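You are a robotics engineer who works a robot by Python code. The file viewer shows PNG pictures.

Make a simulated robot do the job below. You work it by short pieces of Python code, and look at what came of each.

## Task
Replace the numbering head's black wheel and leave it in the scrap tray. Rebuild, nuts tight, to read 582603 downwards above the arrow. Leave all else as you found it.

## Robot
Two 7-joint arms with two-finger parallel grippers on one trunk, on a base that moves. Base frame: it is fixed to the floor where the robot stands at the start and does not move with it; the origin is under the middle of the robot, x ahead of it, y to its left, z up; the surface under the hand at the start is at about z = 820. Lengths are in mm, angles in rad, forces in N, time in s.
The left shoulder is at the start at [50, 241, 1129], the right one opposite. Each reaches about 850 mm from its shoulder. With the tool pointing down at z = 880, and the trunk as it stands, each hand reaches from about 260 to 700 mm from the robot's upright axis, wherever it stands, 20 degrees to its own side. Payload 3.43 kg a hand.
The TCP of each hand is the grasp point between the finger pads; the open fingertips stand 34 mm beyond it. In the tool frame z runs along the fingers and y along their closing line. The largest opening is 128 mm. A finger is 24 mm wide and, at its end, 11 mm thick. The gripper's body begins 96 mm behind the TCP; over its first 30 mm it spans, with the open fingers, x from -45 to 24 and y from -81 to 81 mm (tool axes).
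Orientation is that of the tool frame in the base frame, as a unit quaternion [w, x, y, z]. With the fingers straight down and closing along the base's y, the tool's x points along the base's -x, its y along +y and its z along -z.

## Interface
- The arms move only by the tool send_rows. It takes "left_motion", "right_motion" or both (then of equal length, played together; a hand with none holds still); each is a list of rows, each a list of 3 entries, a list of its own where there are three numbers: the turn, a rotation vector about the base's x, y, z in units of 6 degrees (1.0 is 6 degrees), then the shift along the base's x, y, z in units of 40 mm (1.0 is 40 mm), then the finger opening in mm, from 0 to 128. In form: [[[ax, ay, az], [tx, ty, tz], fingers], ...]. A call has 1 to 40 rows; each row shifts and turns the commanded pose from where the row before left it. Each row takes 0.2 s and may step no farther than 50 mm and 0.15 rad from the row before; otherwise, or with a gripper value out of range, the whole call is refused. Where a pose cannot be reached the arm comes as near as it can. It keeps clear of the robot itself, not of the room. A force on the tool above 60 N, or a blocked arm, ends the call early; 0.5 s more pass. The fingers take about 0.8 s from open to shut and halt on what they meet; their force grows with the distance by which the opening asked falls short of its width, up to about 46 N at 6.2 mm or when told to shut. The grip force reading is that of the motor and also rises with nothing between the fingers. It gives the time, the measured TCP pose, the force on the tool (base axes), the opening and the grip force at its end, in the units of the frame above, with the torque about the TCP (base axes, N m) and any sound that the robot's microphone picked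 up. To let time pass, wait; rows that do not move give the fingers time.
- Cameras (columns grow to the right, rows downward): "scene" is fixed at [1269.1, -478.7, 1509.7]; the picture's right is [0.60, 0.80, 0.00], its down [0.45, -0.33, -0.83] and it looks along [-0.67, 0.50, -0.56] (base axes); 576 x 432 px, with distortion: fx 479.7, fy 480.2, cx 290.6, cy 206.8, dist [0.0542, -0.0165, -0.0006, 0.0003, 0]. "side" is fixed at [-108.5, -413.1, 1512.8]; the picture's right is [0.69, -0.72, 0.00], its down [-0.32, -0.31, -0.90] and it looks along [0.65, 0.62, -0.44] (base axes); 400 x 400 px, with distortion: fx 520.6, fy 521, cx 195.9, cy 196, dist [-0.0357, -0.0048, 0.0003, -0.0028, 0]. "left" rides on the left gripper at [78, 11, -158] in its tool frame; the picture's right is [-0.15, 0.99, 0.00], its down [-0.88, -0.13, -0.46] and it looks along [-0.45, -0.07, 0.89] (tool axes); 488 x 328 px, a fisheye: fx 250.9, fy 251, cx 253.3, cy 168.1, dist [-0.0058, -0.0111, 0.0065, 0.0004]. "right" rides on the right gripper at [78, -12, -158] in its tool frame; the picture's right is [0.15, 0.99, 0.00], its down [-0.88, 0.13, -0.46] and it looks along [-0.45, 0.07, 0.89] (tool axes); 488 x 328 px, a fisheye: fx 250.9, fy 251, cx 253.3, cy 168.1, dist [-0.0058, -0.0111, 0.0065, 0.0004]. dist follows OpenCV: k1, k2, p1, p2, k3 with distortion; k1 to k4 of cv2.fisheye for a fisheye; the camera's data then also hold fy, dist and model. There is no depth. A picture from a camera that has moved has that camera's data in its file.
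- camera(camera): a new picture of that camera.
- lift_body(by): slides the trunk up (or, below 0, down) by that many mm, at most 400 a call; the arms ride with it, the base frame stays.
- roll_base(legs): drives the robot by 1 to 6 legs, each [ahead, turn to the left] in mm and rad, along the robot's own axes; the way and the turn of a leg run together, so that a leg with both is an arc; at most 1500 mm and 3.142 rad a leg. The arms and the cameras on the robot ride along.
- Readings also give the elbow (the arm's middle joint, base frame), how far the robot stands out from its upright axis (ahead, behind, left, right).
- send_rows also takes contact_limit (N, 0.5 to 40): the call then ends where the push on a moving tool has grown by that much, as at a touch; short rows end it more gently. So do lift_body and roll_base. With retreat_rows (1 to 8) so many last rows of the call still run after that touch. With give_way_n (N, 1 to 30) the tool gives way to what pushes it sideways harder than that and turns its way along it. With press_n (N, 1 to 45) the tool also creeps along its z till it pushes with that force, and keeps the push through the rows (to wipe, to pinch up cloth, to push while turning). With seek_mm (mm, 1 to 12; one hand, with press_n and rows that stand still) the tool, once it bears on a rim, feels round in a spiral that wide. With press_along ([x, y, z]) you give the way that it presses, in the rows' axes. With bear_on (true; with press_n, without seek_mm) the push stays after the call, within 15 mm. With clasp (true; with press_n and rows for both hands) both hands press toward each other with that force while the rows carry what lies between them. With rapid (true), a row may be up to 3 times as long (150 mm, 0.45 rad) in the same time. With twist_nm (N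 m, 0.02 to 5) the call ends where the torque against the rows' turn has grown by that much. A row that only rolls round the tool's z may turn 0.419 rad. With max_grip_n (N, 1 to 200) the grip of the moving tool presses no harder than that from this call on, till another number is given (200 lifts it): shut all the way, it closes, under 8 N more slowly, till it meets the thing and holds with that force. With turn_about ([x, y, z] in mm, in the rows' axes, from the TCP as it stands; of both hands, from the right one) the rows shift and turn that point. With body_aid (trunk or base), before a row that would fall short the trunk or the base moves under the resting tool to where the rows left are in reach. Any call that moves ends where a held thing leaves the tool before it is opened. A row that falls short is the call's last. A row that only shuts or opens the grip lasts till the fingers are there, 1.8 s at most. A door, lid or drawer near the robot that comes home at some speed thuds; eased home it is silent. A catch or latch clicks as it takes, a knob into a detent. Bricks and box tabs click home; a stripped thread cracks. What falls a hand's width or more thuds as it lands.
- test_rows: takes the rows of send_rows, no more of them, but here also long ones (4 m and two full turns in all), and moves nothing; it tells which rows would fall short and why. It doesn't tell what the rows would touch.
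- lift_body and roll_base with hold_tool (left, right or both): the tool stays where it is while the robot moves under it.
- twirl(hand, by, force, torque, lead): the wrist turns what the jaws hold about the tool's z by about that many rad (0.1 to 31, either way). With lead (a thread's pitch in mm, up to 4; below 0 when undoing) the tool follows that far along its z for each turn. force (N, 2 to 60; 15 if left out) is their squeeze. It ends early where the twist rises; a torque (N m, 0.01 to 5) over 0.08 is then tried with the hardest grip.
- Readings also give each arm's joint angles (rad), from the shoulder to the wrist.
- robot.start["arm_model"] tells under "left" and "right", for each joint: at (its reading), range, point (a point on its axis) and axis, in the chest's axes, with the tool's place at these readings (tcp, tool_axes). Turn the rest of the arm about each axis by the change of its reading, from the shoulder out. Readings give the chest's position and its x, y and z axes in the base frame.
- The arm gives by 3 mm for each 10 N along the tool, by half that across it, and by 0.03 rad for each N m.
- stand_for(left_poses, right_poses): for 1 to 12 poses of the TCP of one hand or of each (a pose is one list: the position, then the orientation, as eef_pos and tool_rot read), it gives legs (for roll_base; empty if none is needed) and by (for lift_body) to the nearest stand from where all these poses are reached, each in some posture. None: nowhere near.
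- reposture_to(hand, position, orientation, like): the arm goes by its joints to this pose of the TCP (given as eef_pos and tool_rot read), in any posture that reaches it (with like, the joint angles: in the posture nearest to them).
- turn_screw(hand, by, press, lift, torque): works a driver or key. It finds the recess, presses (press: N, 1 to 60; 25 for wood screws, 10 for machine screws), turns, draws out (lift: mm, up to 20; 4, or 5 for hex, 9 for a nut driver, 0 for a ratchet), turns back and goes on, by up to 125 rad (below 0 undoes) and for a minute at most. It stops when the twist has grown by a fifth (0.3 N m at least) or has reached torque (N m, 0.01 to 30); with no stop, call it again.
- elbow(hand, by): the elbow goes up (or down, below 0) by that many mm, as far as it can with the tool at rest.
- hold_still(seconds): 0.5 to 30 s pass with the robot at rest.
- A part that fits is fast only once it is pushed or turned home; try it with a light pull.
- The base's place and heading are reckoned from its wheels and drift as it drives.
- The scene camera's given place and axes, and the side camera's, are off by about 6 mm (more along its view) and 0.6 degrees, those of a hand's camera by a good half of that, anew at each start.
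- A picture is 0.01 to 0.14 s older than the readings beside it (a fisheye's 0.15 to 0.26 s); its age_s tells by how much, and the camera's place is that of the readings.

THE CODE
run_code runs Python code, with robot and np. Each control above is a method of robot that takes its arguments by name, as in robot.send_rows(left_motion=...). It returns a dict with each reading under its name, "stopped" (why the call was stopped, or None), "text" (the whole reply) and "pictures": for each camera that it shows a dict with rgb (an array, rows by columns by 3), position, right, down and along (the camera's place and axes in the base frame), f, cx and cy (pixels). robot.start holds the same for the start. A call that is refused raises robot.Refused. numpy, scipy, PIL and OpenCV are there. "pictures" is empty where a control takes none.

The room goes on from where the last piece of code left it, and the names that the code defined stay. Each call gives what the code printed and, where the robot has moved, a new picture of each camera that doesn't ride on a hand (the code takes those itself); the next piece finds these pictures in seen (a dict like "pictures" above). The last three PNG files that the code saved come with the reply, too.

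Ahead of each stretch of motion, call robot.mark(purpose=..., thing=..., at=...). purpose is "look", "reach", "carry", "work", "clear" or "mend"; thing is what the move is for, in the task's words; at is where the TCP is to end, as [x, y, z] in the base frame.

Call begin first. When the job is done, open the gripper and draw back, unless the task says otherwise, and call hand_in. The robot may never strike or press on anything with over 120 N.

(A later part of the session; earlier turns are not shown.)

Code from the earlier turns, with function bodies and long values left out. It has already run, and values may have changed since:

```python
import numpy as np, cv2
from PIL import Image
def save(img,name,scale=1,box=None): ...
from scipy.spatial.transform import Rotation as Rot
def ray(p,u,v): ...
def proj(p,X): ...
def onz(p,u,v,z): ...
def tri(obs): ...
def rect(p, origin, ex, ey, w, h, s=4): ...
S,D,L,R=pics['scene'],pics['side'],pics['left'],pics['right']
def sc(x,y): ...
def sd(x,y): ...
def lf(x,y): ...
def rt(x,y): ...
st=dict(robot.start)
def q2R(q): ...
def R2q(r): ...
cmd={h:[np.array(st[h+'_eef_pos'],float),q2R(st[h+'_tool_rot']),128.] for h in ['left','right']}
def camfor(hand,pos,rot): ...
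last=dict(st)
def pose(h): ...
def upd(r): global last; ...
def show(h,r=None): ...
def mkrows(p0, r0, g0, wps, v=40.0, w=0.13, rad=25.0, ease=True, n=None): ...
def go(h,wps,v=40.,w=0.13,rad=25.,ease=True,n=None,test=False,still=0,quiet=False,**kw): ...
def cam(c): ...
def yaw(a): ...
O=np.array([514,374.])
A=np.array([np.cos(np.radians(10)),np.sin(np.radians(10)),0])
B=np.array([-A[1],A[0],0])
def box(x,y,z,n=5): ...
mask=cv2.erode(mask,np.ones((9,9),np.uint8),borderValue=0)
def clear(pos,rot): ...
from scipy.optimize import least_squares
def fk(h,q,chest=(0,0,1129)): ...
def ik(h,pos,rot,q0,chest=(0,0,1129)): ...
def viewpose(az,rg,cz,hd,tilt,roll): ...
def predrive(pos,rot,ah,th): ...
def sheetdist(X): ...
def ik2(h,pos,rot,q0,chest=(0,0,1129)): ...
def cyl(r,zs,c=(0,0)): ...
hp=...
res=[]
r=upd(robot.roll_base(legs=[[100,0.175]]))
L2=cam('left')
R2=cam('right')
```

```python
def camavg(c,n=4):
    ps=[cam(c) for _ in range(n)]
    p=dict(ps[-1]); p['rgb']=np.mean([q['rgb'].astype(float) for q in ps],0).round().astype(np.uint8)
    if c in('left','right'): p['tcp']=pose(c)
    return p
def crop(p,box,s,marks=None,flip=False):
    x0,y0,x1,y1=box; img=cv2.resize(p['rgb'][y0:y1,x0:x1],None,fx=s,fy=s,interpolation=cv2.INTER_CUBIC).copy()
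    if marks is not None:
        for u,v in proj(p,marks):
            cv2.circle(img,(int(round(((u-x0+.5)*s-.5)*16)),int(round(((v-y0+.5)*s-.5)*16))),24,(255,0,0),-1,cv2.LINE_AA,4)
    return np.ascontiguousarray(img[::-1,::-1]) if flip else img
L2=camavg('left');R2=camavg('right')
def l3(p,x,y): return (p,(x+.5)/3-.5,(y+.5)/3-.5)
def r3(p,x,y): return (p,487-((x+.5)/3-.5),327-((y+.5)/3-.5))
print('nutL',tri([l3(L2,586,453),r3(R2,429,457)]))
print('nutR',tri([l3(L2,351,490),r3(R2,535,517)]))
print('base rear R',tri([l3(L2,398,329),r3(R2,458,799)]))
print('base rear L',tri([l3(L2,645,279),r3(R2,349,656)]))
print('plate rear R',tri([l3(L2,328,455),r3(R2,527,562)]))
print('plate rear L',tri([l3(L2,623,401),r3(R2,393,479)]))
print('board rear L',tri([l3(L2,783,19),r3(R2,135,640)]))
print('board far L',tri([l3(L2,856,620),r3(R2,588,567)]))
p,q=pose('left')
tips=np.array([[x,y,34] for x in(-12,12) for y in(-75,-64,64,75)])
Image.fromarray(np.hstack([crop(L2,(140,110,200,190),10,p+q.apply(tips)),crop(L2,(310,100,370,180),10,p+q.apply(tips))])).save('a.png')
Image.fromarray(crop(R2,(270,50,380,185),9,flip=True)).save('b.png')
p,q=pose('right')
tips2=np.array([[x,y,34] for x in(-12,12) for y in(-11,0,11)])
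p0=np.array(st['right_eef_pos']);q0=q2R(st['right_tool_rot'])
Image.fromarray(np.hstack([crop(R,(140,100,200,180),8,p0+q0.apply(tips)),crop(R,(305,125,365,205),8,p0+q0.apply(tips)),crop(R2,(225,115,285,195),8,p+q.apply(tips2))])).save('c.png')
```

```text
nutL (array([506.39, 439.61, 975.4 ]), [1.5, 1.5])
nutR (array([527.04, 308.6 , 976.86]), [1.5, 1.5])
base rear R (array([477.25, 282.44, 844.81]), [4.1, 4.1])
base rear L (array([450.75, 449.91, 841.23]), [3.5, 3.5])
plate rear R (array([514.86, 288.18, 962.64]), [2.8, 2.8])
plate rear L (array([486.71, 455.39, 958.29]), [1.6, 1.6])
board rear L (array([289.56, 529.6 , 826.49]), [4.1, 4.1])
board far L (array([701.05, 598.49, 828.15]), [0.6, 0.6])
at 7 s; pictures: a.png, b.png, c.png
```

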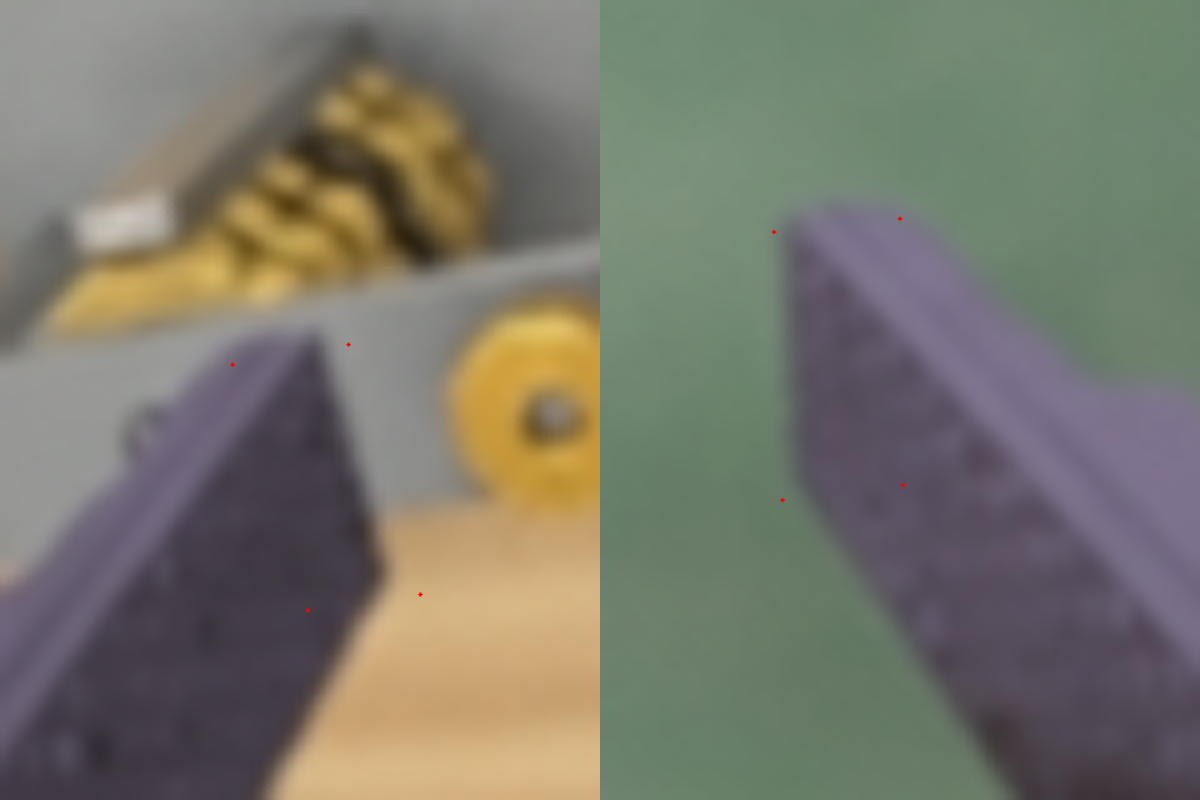

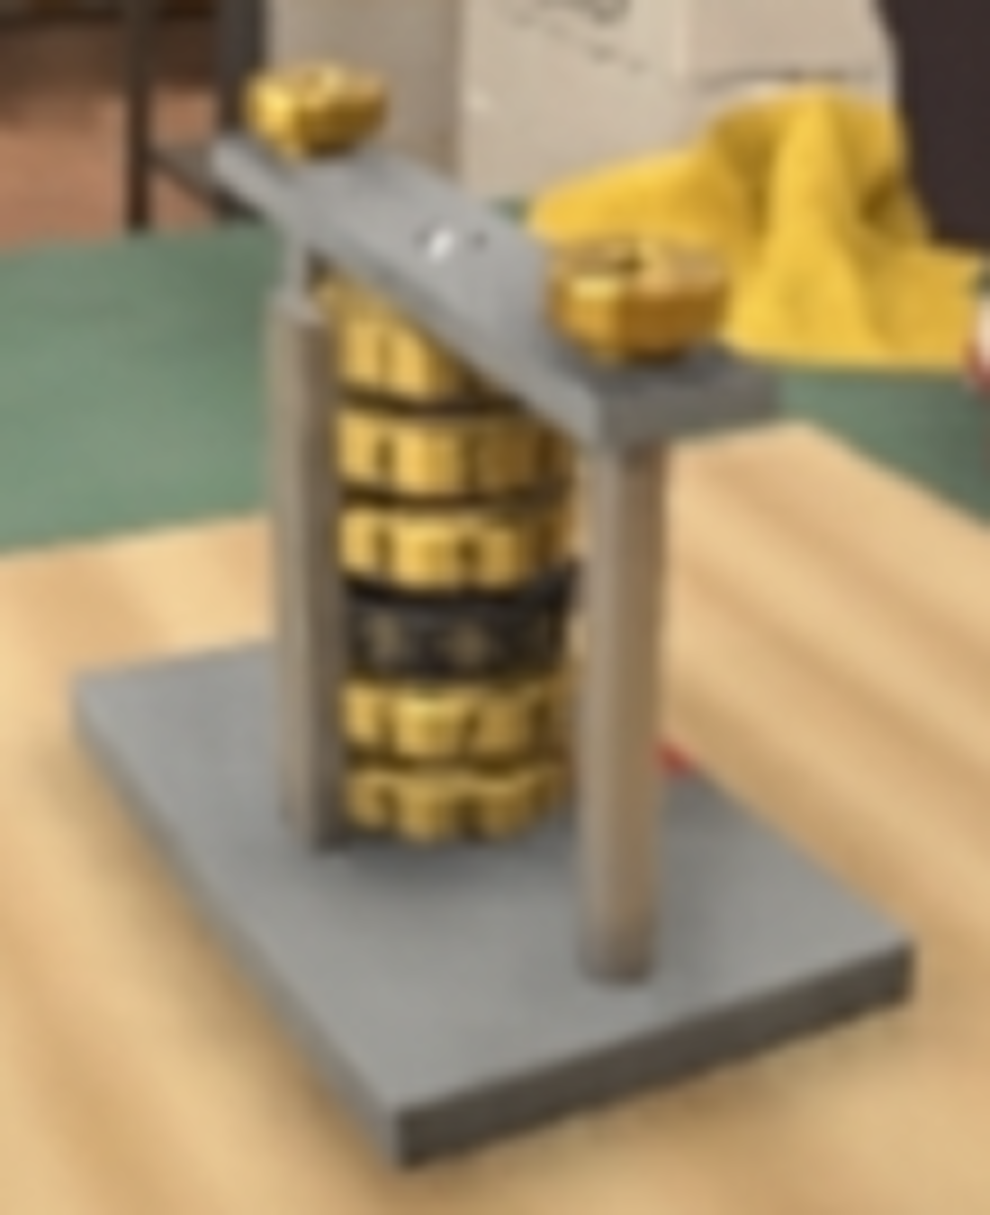

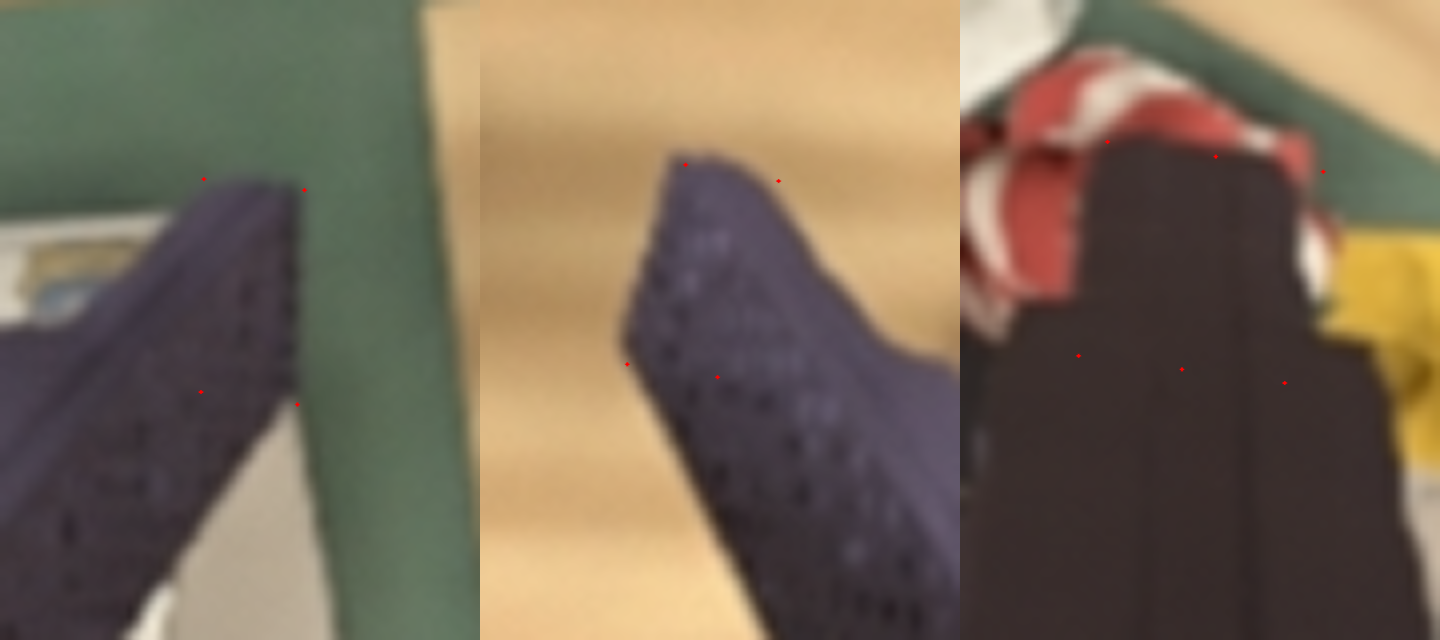

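```python
robot.mark(purpose='reach',thing='left nut',at=[505,439,1002])
go('left',[([505,439,1030],yaw(10),50)],still=1)
L3=camavg('left');R3=camavg('right')
p,q=pose('left')
w=last['left_grip_width']/2
tips=np.array([[x,y,34] for x in(-12,12) for y in(-w,w)])
save(L3['rgb'],'a.png',3)
Image.fromarray(crop(L3,(190,105,310,205),10,p+q.apply(tips))).save('b.png')
Image.fromarray(crop(R3,(270,110,380,220),9,p+q.apply(tips),flip=True)).save('c.png')
print(last['left_joint angles'],last['chest position'])
```

```text
left t 9.0 pos [ 504.5  439.  1027.8] rot [-0.11  0.   10.21] F [1.0, -0.5, -0.7] T [0.02, 0.01, -0.01] w 50.1 gf 0.0 stop None
[-0.604, 2.356, 0.555, 1.566, 2.206, -1.396, 0.393] [95.8, 9.0, 1126.5]
at 9 s; pictures: scene, side, a.png, b.png, c.png
```

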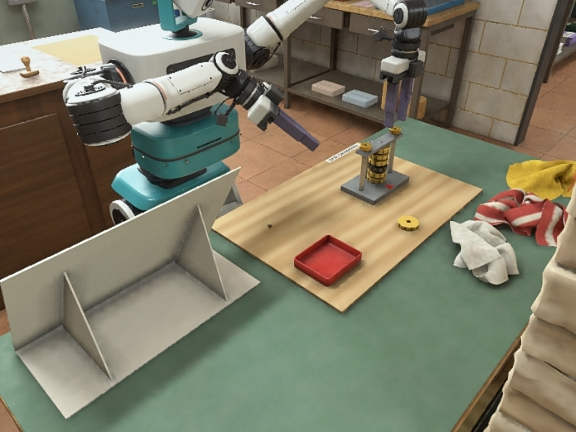

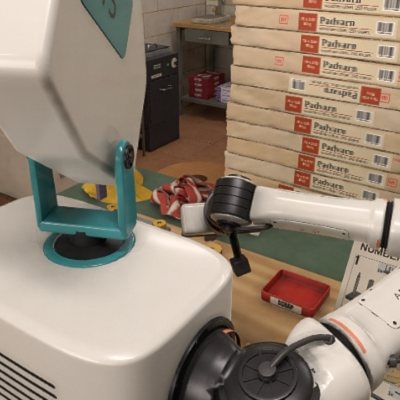

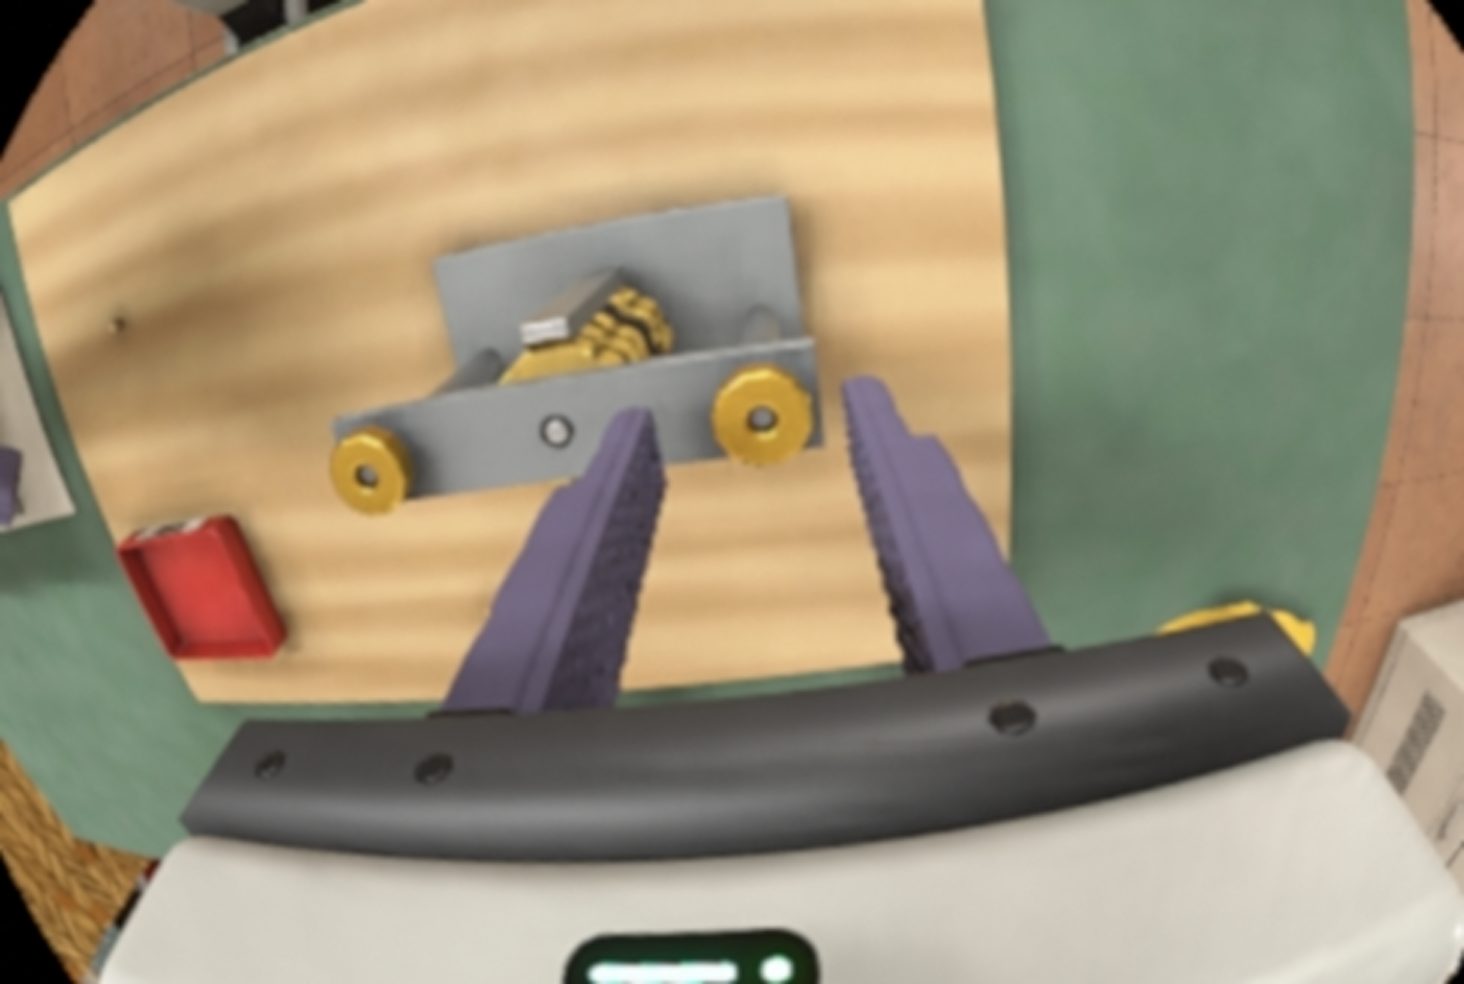

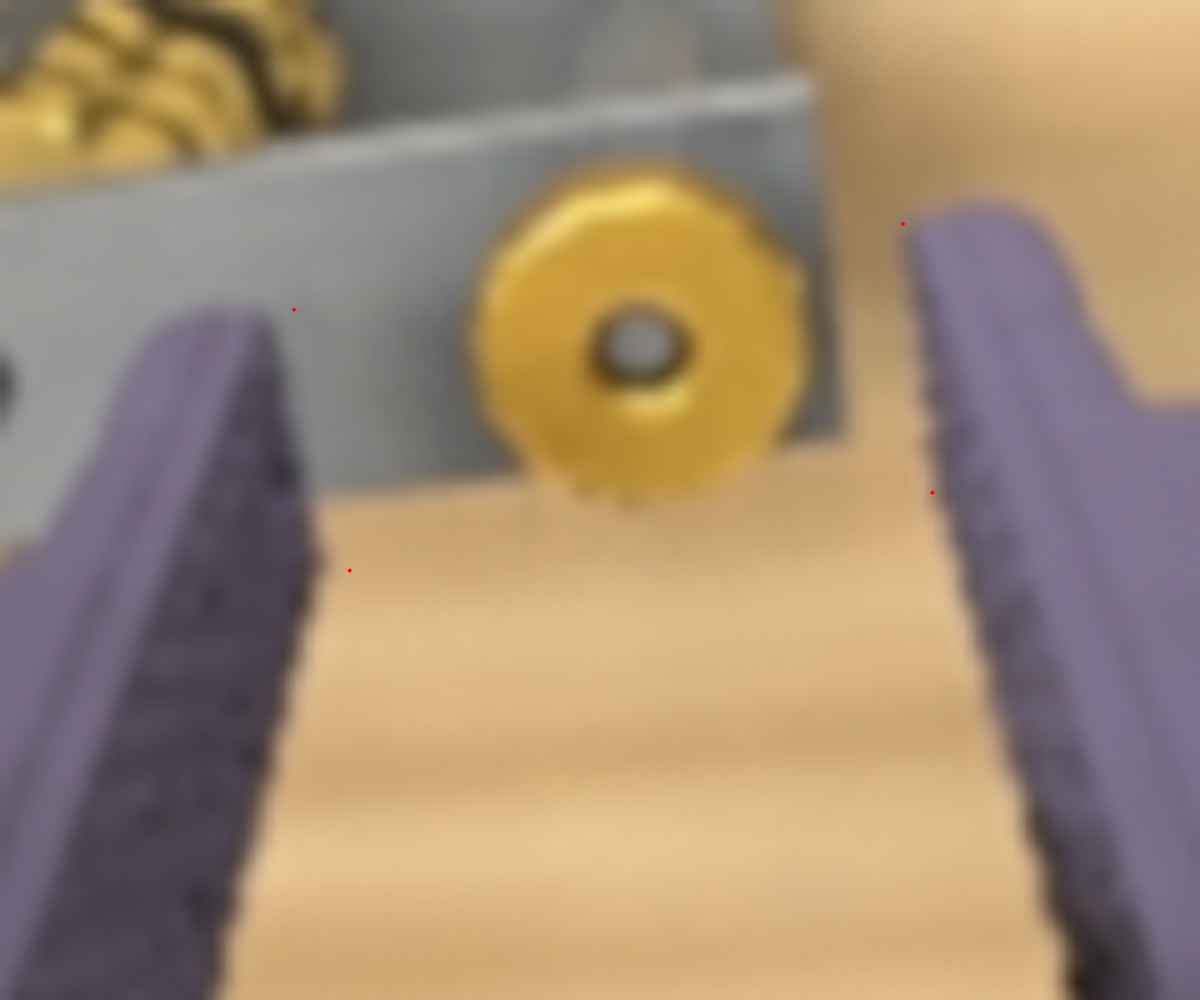

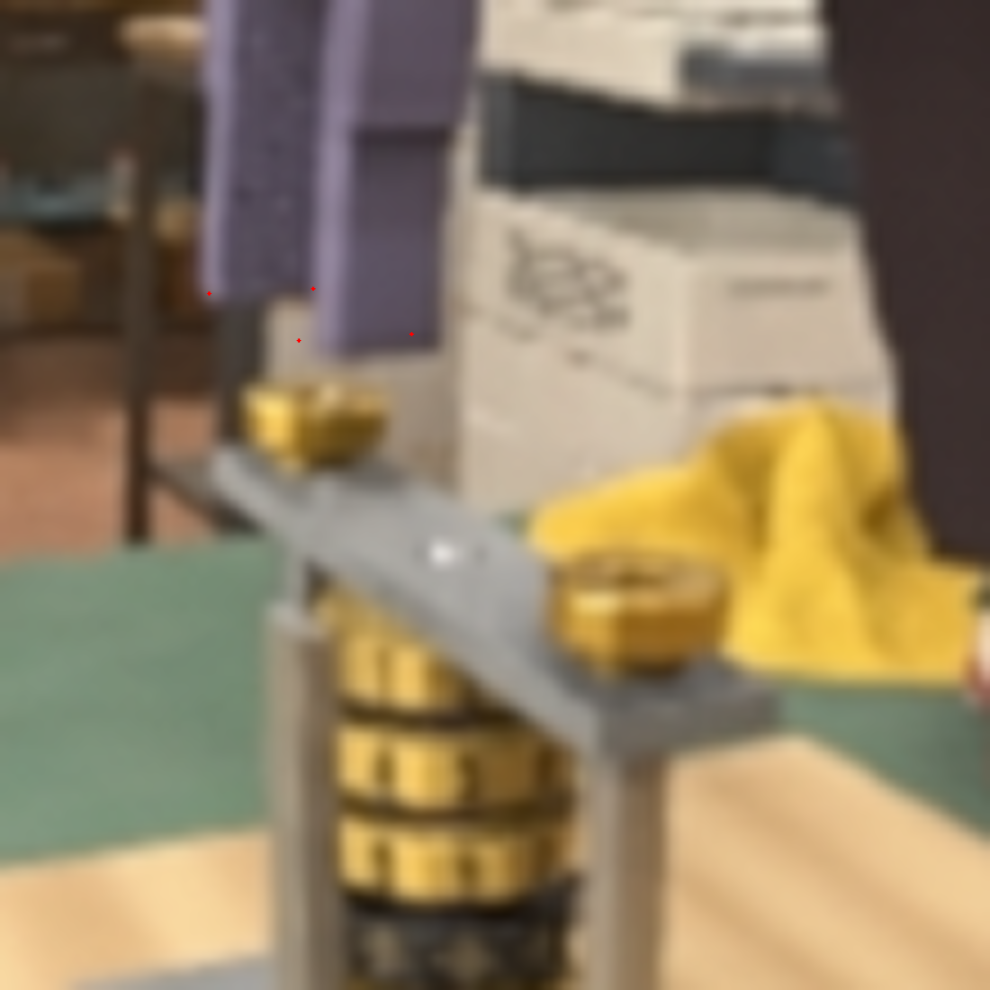

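```python
def cz_(p,box,s,x,y,flip=False):
    x0,y0,x1,y1=box
    if flip: x=(x1-x0)*s-1-x; y=(y1-y0)*s-1-y
    return (p,x0+(x+.5)/s-.5,y0+(y+.5)/s-.5)
L['tcp']=(np.array(st['left_eef_pos']),q2R(st['left_tool_rot']));R['tcp']=(np.array(st['right_eef_pos']),q2R(st['right_tool_rot']))
for p_ in (L,L2,L3): p_['hand']='left'
for p_ in (R,R2,R3): p_['hand']='right'
CORR={'left':np.zeros(6),'right':np.zeros(6)}
def fix(p,c=None,e=None):
    c=CORR[p['hand']] if c is None else c
    tp,tq=p['tcp']; o=dict(p); dR=Rot.from_rotvec(tq.apply(c[3:]))
    o['position']=p['position']+tq.apply(c[:3])
    if e is not None:
        eR=Rot.from_rotvec(e[3:]); o['position']=tp+eR.apply(o['position']-tp)+e[:3]; dR=eR*dR
    for k in ['right','down','along']: o[k]=dR.apply(p[k])
    return o
def snap(c,n=3):
    p=camavg(c,n); p['hand']=c; return p
W={} # world points: name -> list of obs
def add(n,*obs): W.setdefault(n,[]).extend(obs)
bR=(270,50,380,185);bR3=(270,110,380,220);bL3=(190,105,310,205)
add('nutL',l3(L2,587,454),cz_(L3,bL3,10,642,346),cz_(R2,bR,9,317,85,True),cz_(R3,bR3,9,317,396,True))
add('nutR',l3(L2,350,491),l3(L3,368,474),cz_(R2,bR,9,637,264,True),cz_(R3,bR3,9,637,576,True))
add('shaft',l3(L3,557,431),cz_(R2,bR,9,450,242,True))
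add('baseRR',l3(L2,398,329),l3(L3,434,261),cz_(R2,bR,9,397,1118,True))
add('baseRL',l3(L2,645,279),l3(L3,786,197),cz_(R2,bR,9,72,684,True))
add('plateRR',l3(L2,328,455),l3(L3,334,421),cz_(R2,bR,9,598,398,True))
add('plateRL',l3(L2,623,401),cz_(L3,bL3,10,812,88),cz_(R2,bR,9,213,143,True))
add('boardRL',l3(L2,783,19),r3(R2,135,640))
add('boardFL',l3(L2,856,620),r3(R2,588,567))
add('boardFR',l3(L2,222,671),l3(L3,197,703),r3(R2,1268,903))
add('bar',l3(L2,457,397),l3(L3,545,329),cz_(R2,bR,9,297,303,True))
# fingertip corners: (obs, picture whose hand it is, sx, sy, opening)
FT=[(cz_(L2,(140,110,0,0),10,320,335),L2,1,-1,128),(cz_(L2,(140,110,0,0),10,385,578),L2,-1,-1,128),(cz_(L2,(310,100,0,0),10,190,215),L2,1,1,128),(cz_(L2,(310,100,0,0),10,195,475),L2,-1,1,128),
 (cz_(L3,bL3,10,268,312),L3,1,-1,50.1),(cz_(L3,bL3,10,322,555),L3,-1,-1,50.1),(cz_(L3,bL3,10,908,220),L3,1,1,50.1),
 (cz_(R,(140,100,0,0),8,301,185),R,1,-1,128),(cz_(R,(140,100,0,0),8,296,398),R,-1,-1,128),(cz_(R,(305,125,0,0),8,192,156),R,1,1,128),(cz_(R,(305,125,0,0),8,140,345),R,-1,1,128),
 (cz_(R3,bR3,9,222,303,True),L3,1,1,50.1),(cz_(R3,bR3,9,315,352,True),L3,1,-1,50.1)]
def BA():
    names=list(W); ps=[]
    for n in names:
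        for o in W[n]:
            if not any(o[0] is q for q in ps): ps.append(o[0])
    idx=lambda p:[i for i,q in enumerate(ps) if q is p]
    x0=np.r_[np.zeros(14),np.zeros(6*len(ps)),np.concatenate([tri(W[n])[0] for n in names])]
    def f(x):
        c={'left':x[:6],'right':x[6:12]}; E=x[14:14+6*len(ps)].reshape(-1,6); P=x[14+6*len(ps):].reshape(-1,3); r=[]
        fx=[fix(p,c[p['hand']],E[i]) for i,p in enumerate(ps)]
        for n,X in zip(names,P):
            for p,u,v in W[n]: r+=list((proj(fx[idx(p)[0]],X)[0]-[u,v])/.5)
        for (p,u,v),own,sx,sy,w in FT:
            X=own['tcp'][0]+own['tcp'][1].apply([sx*(12-x[12]),sy*(w/2+x[13]),34])
            r+=list((proj(fix(p,c[p['hand']]),X)[0]-[u,v])/(.5 if p is own else 1.))
        for h in c: r+=list(c[h][:3]/2.5)+list(c[h][3:]/.005)
        r+=[x[12]/1,x[13]/1]
        r+=list((E[:,:3]/.4).ravel())+list((E[:,3:]/.0015).ravel())
        return np.array(r)
    s=least_squares(f,x0,loss='soft_l1'); x=s.x
    CORR['left'],CORR['right']=x[:6],x[6:12]
    print('L',x[:3],np.degrees(x[3:6]),'R',x[6:9],np.degrees(x[9:12]),'inset',x[12:14],'rms',np.sqrt(np.mean(s.fun**2)))
    return dict(zip(names,x[14+6*len(ps):].reshape(-1,3)))
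PT=BA()
for k,v in PT.items(): print(k,v)
d=PT['nutL']-PT['nutR'];print(np.linalg.norm(d),np.degrees(np.arctan2(d[1],d[0]))-90)
```

```text
L [-2.19 -0.04  2.69] [-0.08 -0.05 -0.18] R [ 0.9   0.8  -4.92] [ 0.04 -0.04  0.01] inset [0.55 0.97] rms 0.6200394767226494
nutL [506.49 442.26 977.62]
nutR [527.95 312.02 978.18]
shaft [517.63 376.49 963.32]
baseRR [478.13 284.37 842.92]
baseRL [450.56 451.18 841.73]
plateRR [514.56 292.71 963.75]
plateRL [486.73 457.15 961.61]
boardRL [289.66 529.25 827.34]
boardFL [701.12 599.61 829.65]
boardFR [807.72  -9.77 829.49]
bar [486.35 371.93 954.67]
131.99623879146364 9.355684205759971
at 9 s; pictures: none, as the robot has not moved
```

```python
def sync(h): cmd[h]=[*pose(h),cmd[h][2]]
sync('left')
robot.mark(purpose='reach',thing='left nut',at=[506.4,442.2,1001.5])
go('left',[([506.4,442.2,1016],yaw(9.5),44),([506.4,442.2,1001.5],yaw(9.5),40)],v=10,rad=8)
r=go('left',[(None,None,0)],max_grip_n=15,still=3)
L4=snap('left');R4=snap('right')
Image.fromarray(crop(L4,bL3,10)).save('b.png')
Image.fromarray(crop(R4,bR3,9,flip=True)).save('c.png')
```

```text
left t 10.5 pos [ 508.2  441.2 1003. ] rot [ 0.34 -0.34  9.4 ] F [-0.1, 0.6, 0.5] T [0.0, 0.02, 0.02] w 40.1 gf 0.1 stop None
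left t 12.5 pos [ 508.2  441.1 1003. ] rot [ 0.34 -0.34  9.52] F [0.1, 0.6, 0.1] T [0.0, -0.05, 0.0] w 28.6 gf 12.6 stop None
at 13 s; pictures: scene, side, b.png, c.png
```

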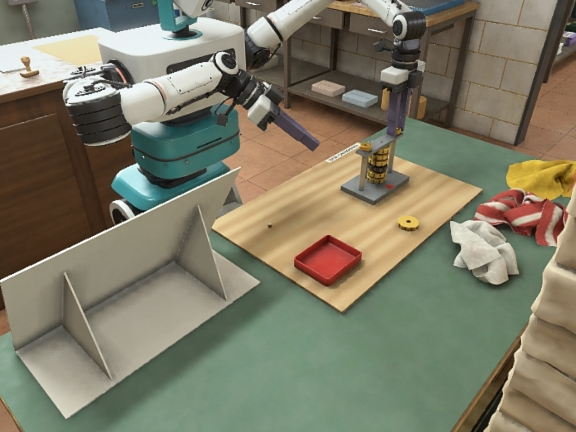

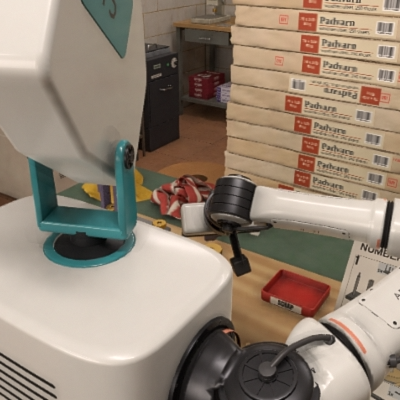

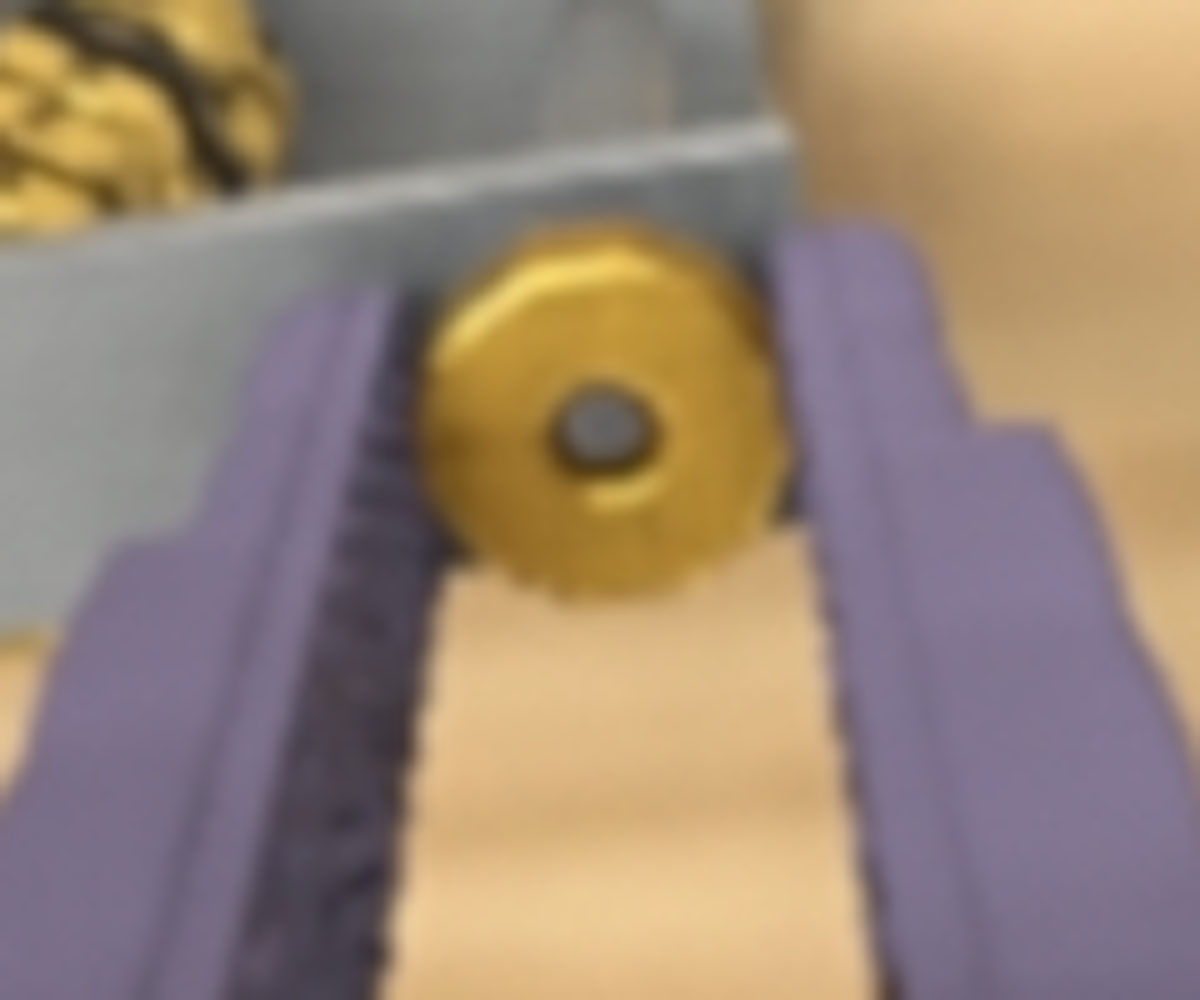

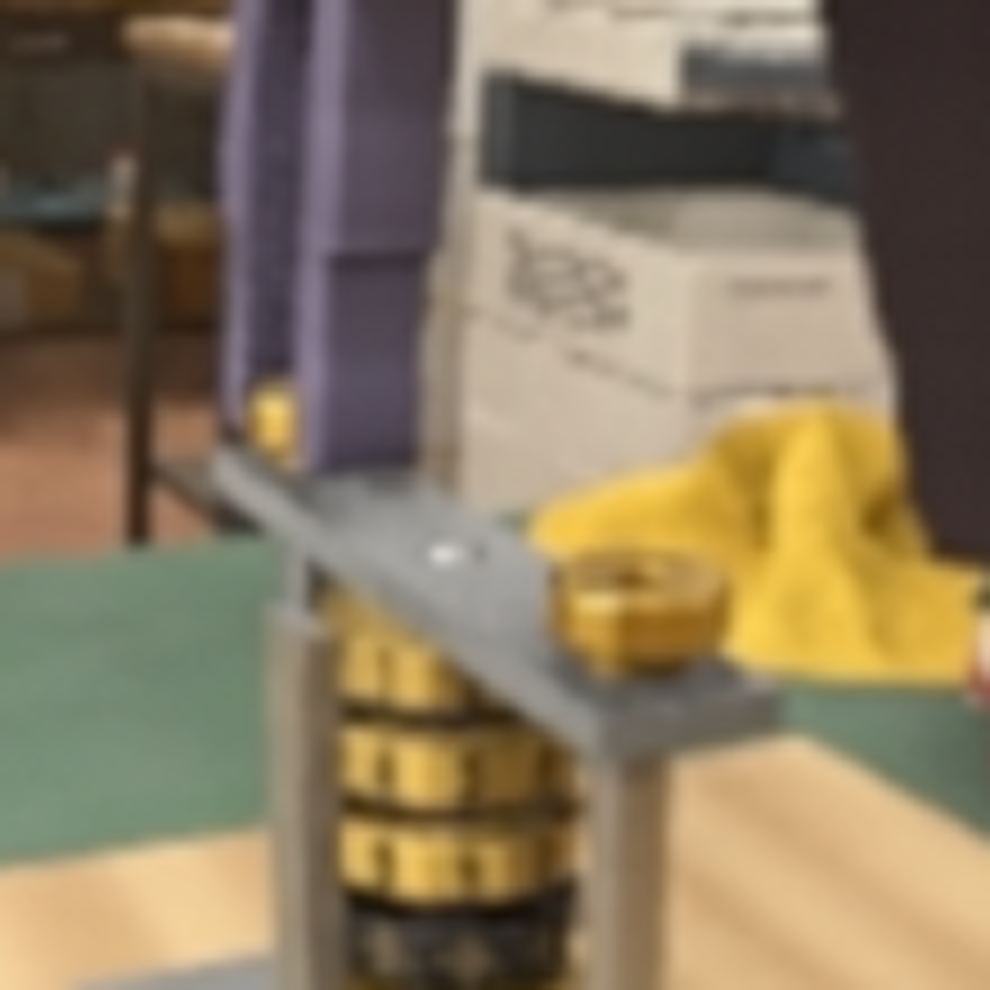

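```python
def intool(o,zt):
    p,u,v=o; f=fix(p); c,d=ray(f,u,v); tp,tq=p['tcp']
    c=tq.inv().apply(c-tp); d=tq.inv().apply(d)
    return c+d*(zt-c[2])/d[2]
for zt in [23.5,25.5,27.5]: print(intool(cz_(L4,bL3,10,604,430),zt), np.linalg.norm(intool(cz_(L4,bL3,10,420,440),zt)-intool(cz_(L4,bL3,10,788,400),zt)))
def circ(p,c,r,n=48):
    return np.array([[c[0]+r*np.cos(t),c[1]+r*np.sin(t),c[2]] for t in np.linspace(0,2*np.pi,n,endpoint=False)])
tp,tq=L4['tcp']
m=np.vstack([tp+tq.apply(circ(None,[0,0,25.5],15)),tp+tq.apply([[0,0,25.5],[12,14.3,34],[12,-14.3,34]])])
Image.fromarray(crop(fix(L4),bL3,10,m)).save('b.png')
cmd['left'][0]=np.array([506.9,442.2,1003.7]);cmd['left'][1]=yaw(9.3)
```

```text
[ 3.22  0.27 23.5 ] 28.494836939840855
[ 2.4   0.12 25.5 ] 28.814384374870595
[ 1.59 -0.03 27.5 ] 29.133931809900336
at 13 s; pictures: b.png
```

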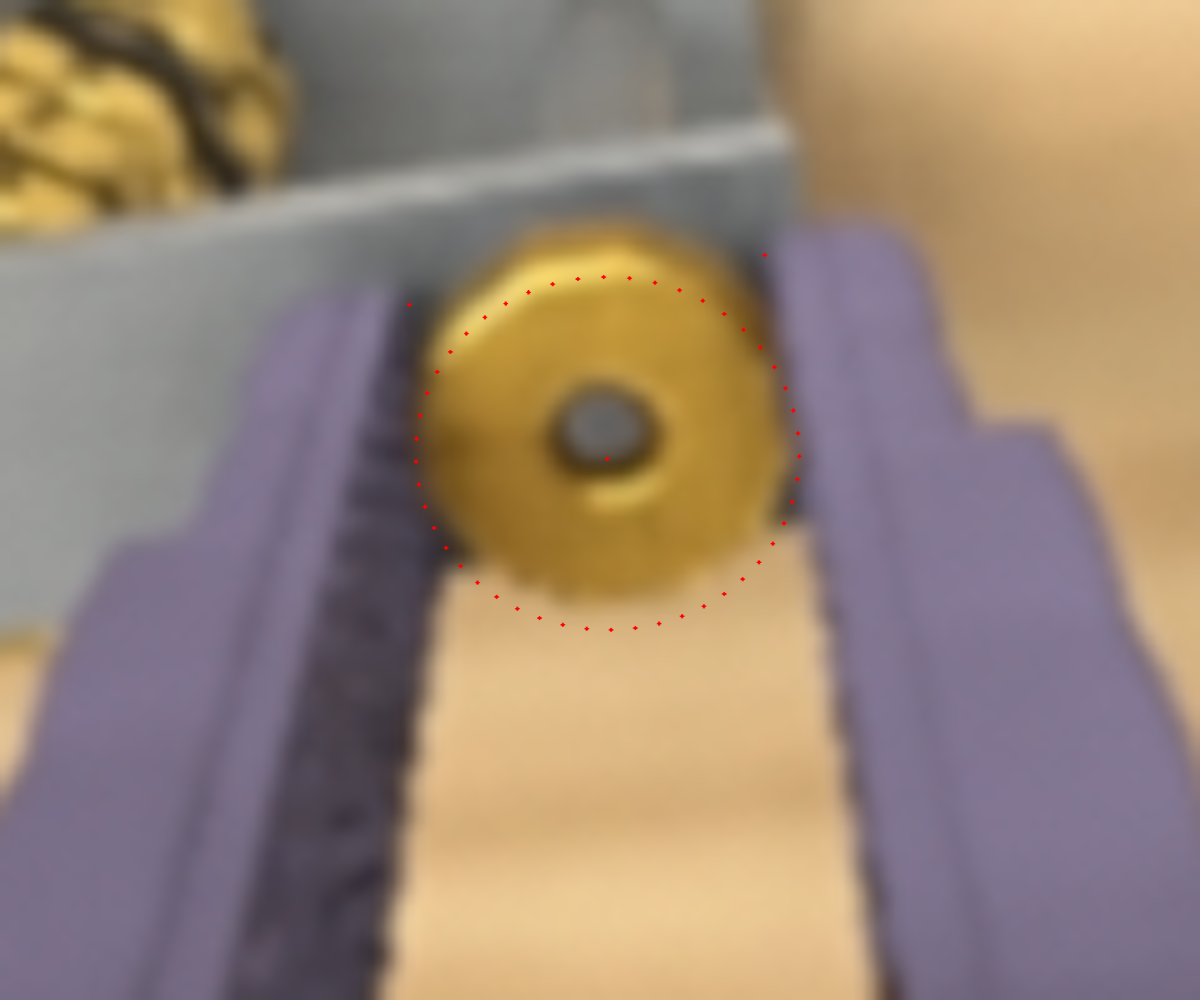

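```python
robot.mark(purpose='work',thing='left nut',at=[506.4,441,1004])
go('left',[(cmd['left'][0]-1.9*A+[0,0,-1.2],None,34)],max_grip_n=200)
r=upd(robot.twirl(hand='left',by=-6.3,force=20,torque=0.8,lead=-1.5))
print(r['text'])
L5=snap('left');R5=snap('right')
Image.fromarray(crop(L5,bL3,10)).save('b.png')
Image.fromarray(crop(R5,bR3,9,flip=True)).save('c.png')
```

```text
left t 13.3 pos [ 506.1  442.  1001.1] rot [ 0.34 -0.34  9.4 ] F [-0.6, -0.4, 0.1] T [0.02, 0.0, 0.02] w 33.6 gf 0.0 stop None
t: 46.9
left_eef_pos: [507.2, 442.0, 1002.3]
left_tool_rot: [-0.001, -0.095, 0.995, 0.005]
left_force: [0.2, -0.2, -0.3]
left_mean force: [-0.03, -0.09, 0.27]
left_torque: [0.03, 0.02, 0.02]
left_grip_width: 44.6
left_finger_force: 0.0
left_joint angles: [-0.696, 2.299, 0.644, 1.588, 2.103, -1.396, 0.454]
left_elbow: [215.2, 499.5, 1285.7]
right_eef_pos: [501.1, 138.7, 1039.8]
right_tool_rot: [0.381, -0.394, 0.816, 0.184]
right_force: [-0.2, 0.1, -0.3]
right_mean force: [0.07, -0.14, -0.3]
right_torque: [0.06, -0.01, -0.04]
right_grip_width: 0.0
right_finger_force: 34.9
right_joint angles: [1.803, 0.452, -1.541, 2.234, -2.136, 1.161, -1.904]
right_elbow: [481.1, -290.8, 1193.1]
trunk travel left (down, up): [-298.0, 103.0]
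robot x, y, heading: [95.1, 8.5, 0.169]
stands out: [523.0, 280.0, 538.0, 413.0]
chest position: [95.9, 8.9, 1126.4]
chest axes: [[0.9858, 0.168, 0.0], [-0.168, 0.9858, 0.0], [0.0, 0.0, 1.0]]
fingers rolled: -6.301
strokes: 4
at 47 s; pictures: scene, side, b.png, c.png
```

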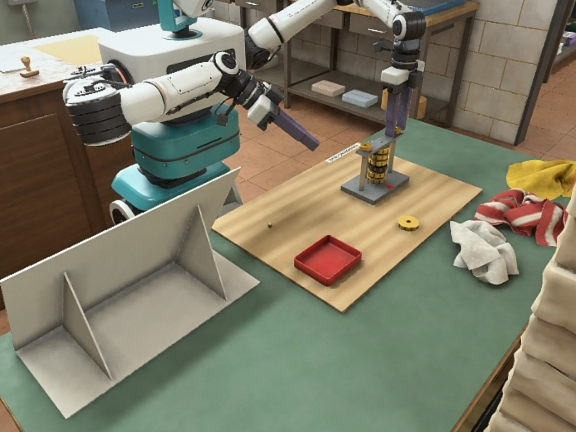

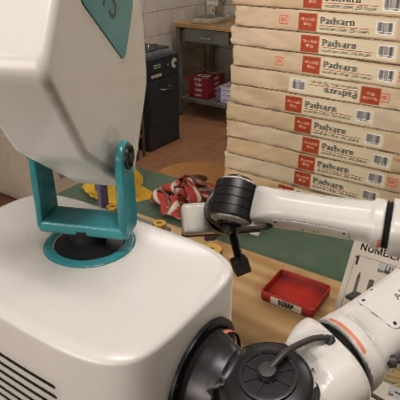

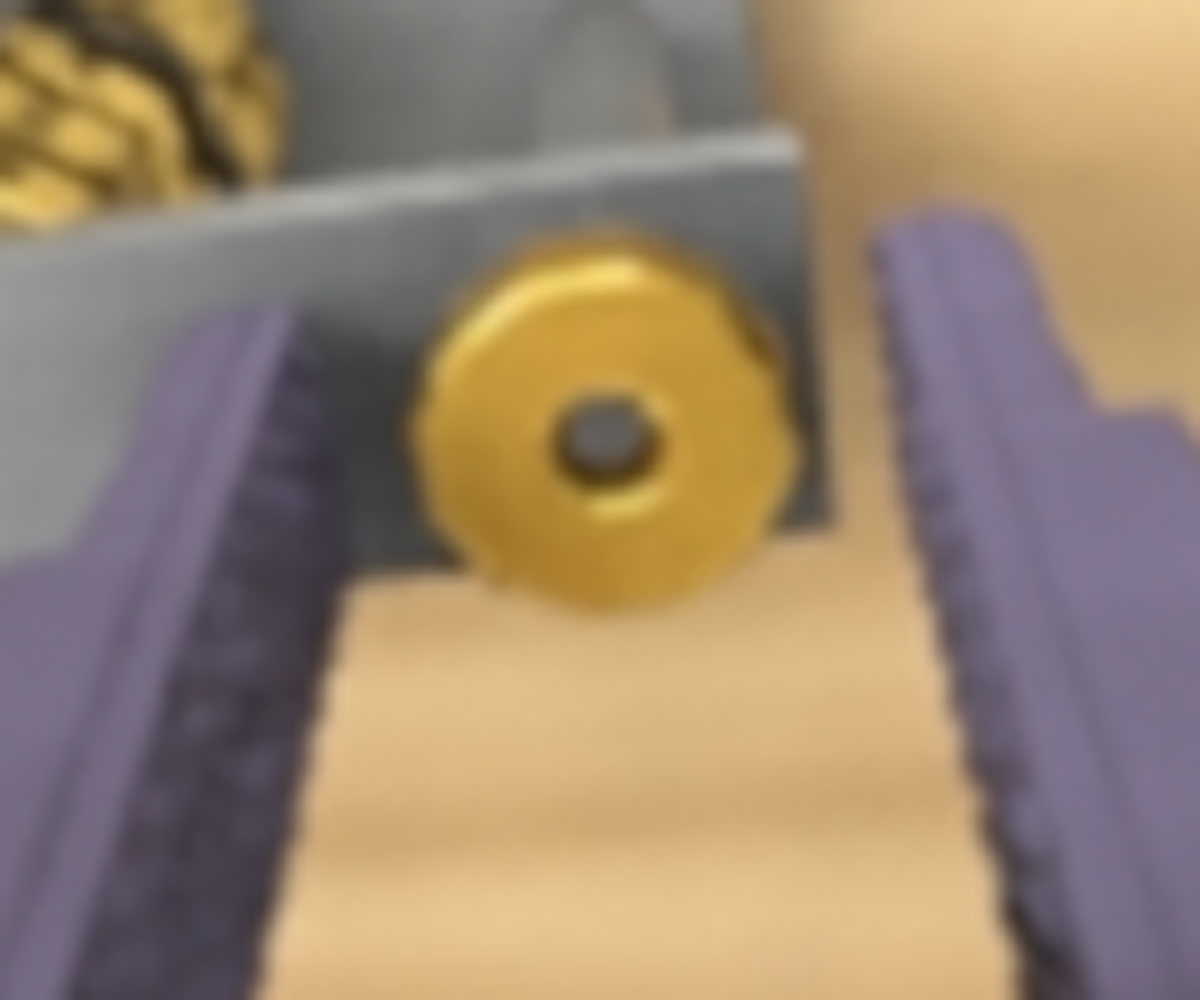

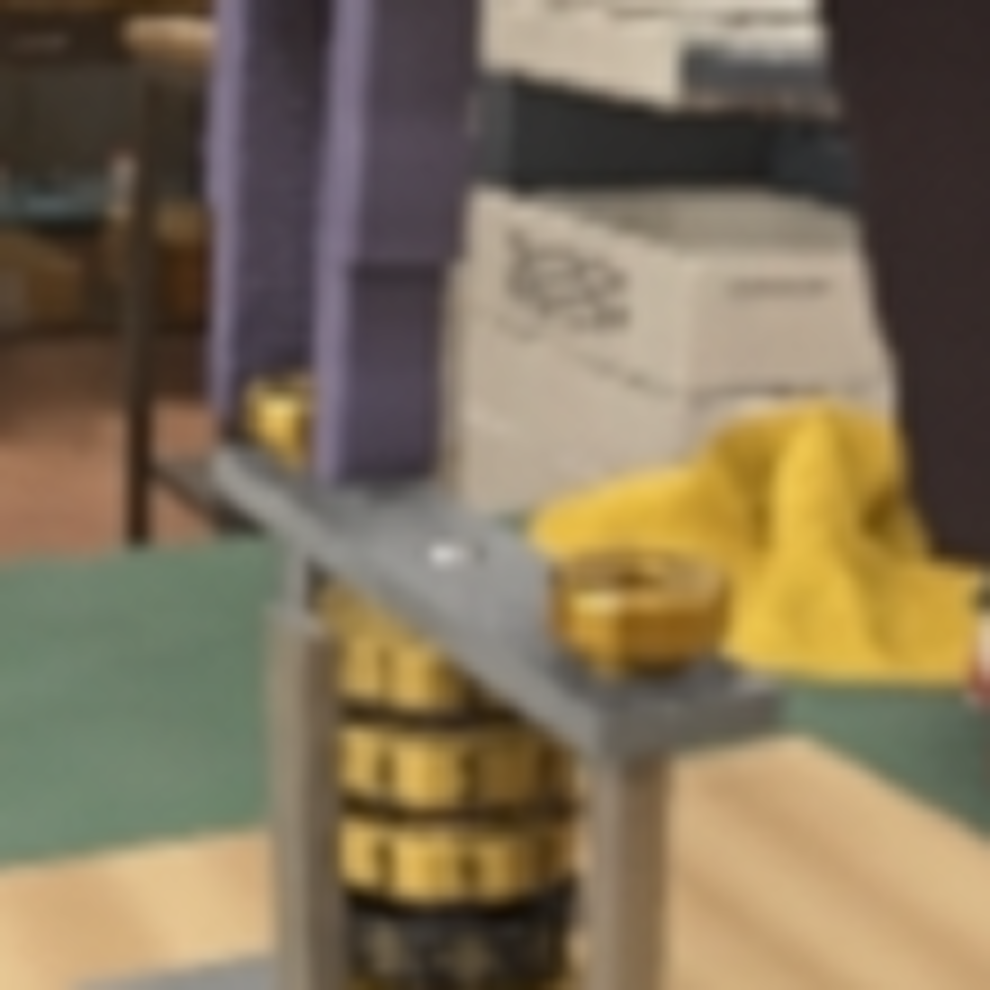

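```python
import datetime; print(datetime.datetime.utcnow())
def brief(r):
    print('\n'.join(l for l in r['text'].split('\n') if not l.startswith(('right_','chest','trunk','robot x','stands'))))
r=upd(robot.twirl(hand='left',by=-31,force=20,torque=0.8,lead=-1.5))
brief(r)
L6=snap('left');R6=snap('right')
Image.fromarray(crop(L6,bL3,10)).save('b.png')
Image.fromarray(crop(R6,bR3,9,flip=True)).save('c.png')
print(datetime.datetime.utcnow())
```

```text
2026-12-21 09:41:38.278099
t: 121.6
left_eef_pos: [507.0, 443.1, 1006.5]
left_tool_rot: [0.003, 0.945, -0.327, -0.007]
left_force: [0.2, 0.0, 0.3]
left_mean force: [-0.18, 0.0, 0.03]
left_torque: [0.0, 0.01, 0.0]
left_grip_width: 44.7
left_finger_force: 0.0
left_joint angles: [-0.557, 2.503, 0.318, 1.564, 2.389, -1.239, 2.571]
left_elbow: [221.8, 455.9, 1330.2]
fingers rolled: -17.977
strokes: 7
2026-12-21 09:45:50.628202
at 122 s; pictures: scene, side, b.png, c.png
```

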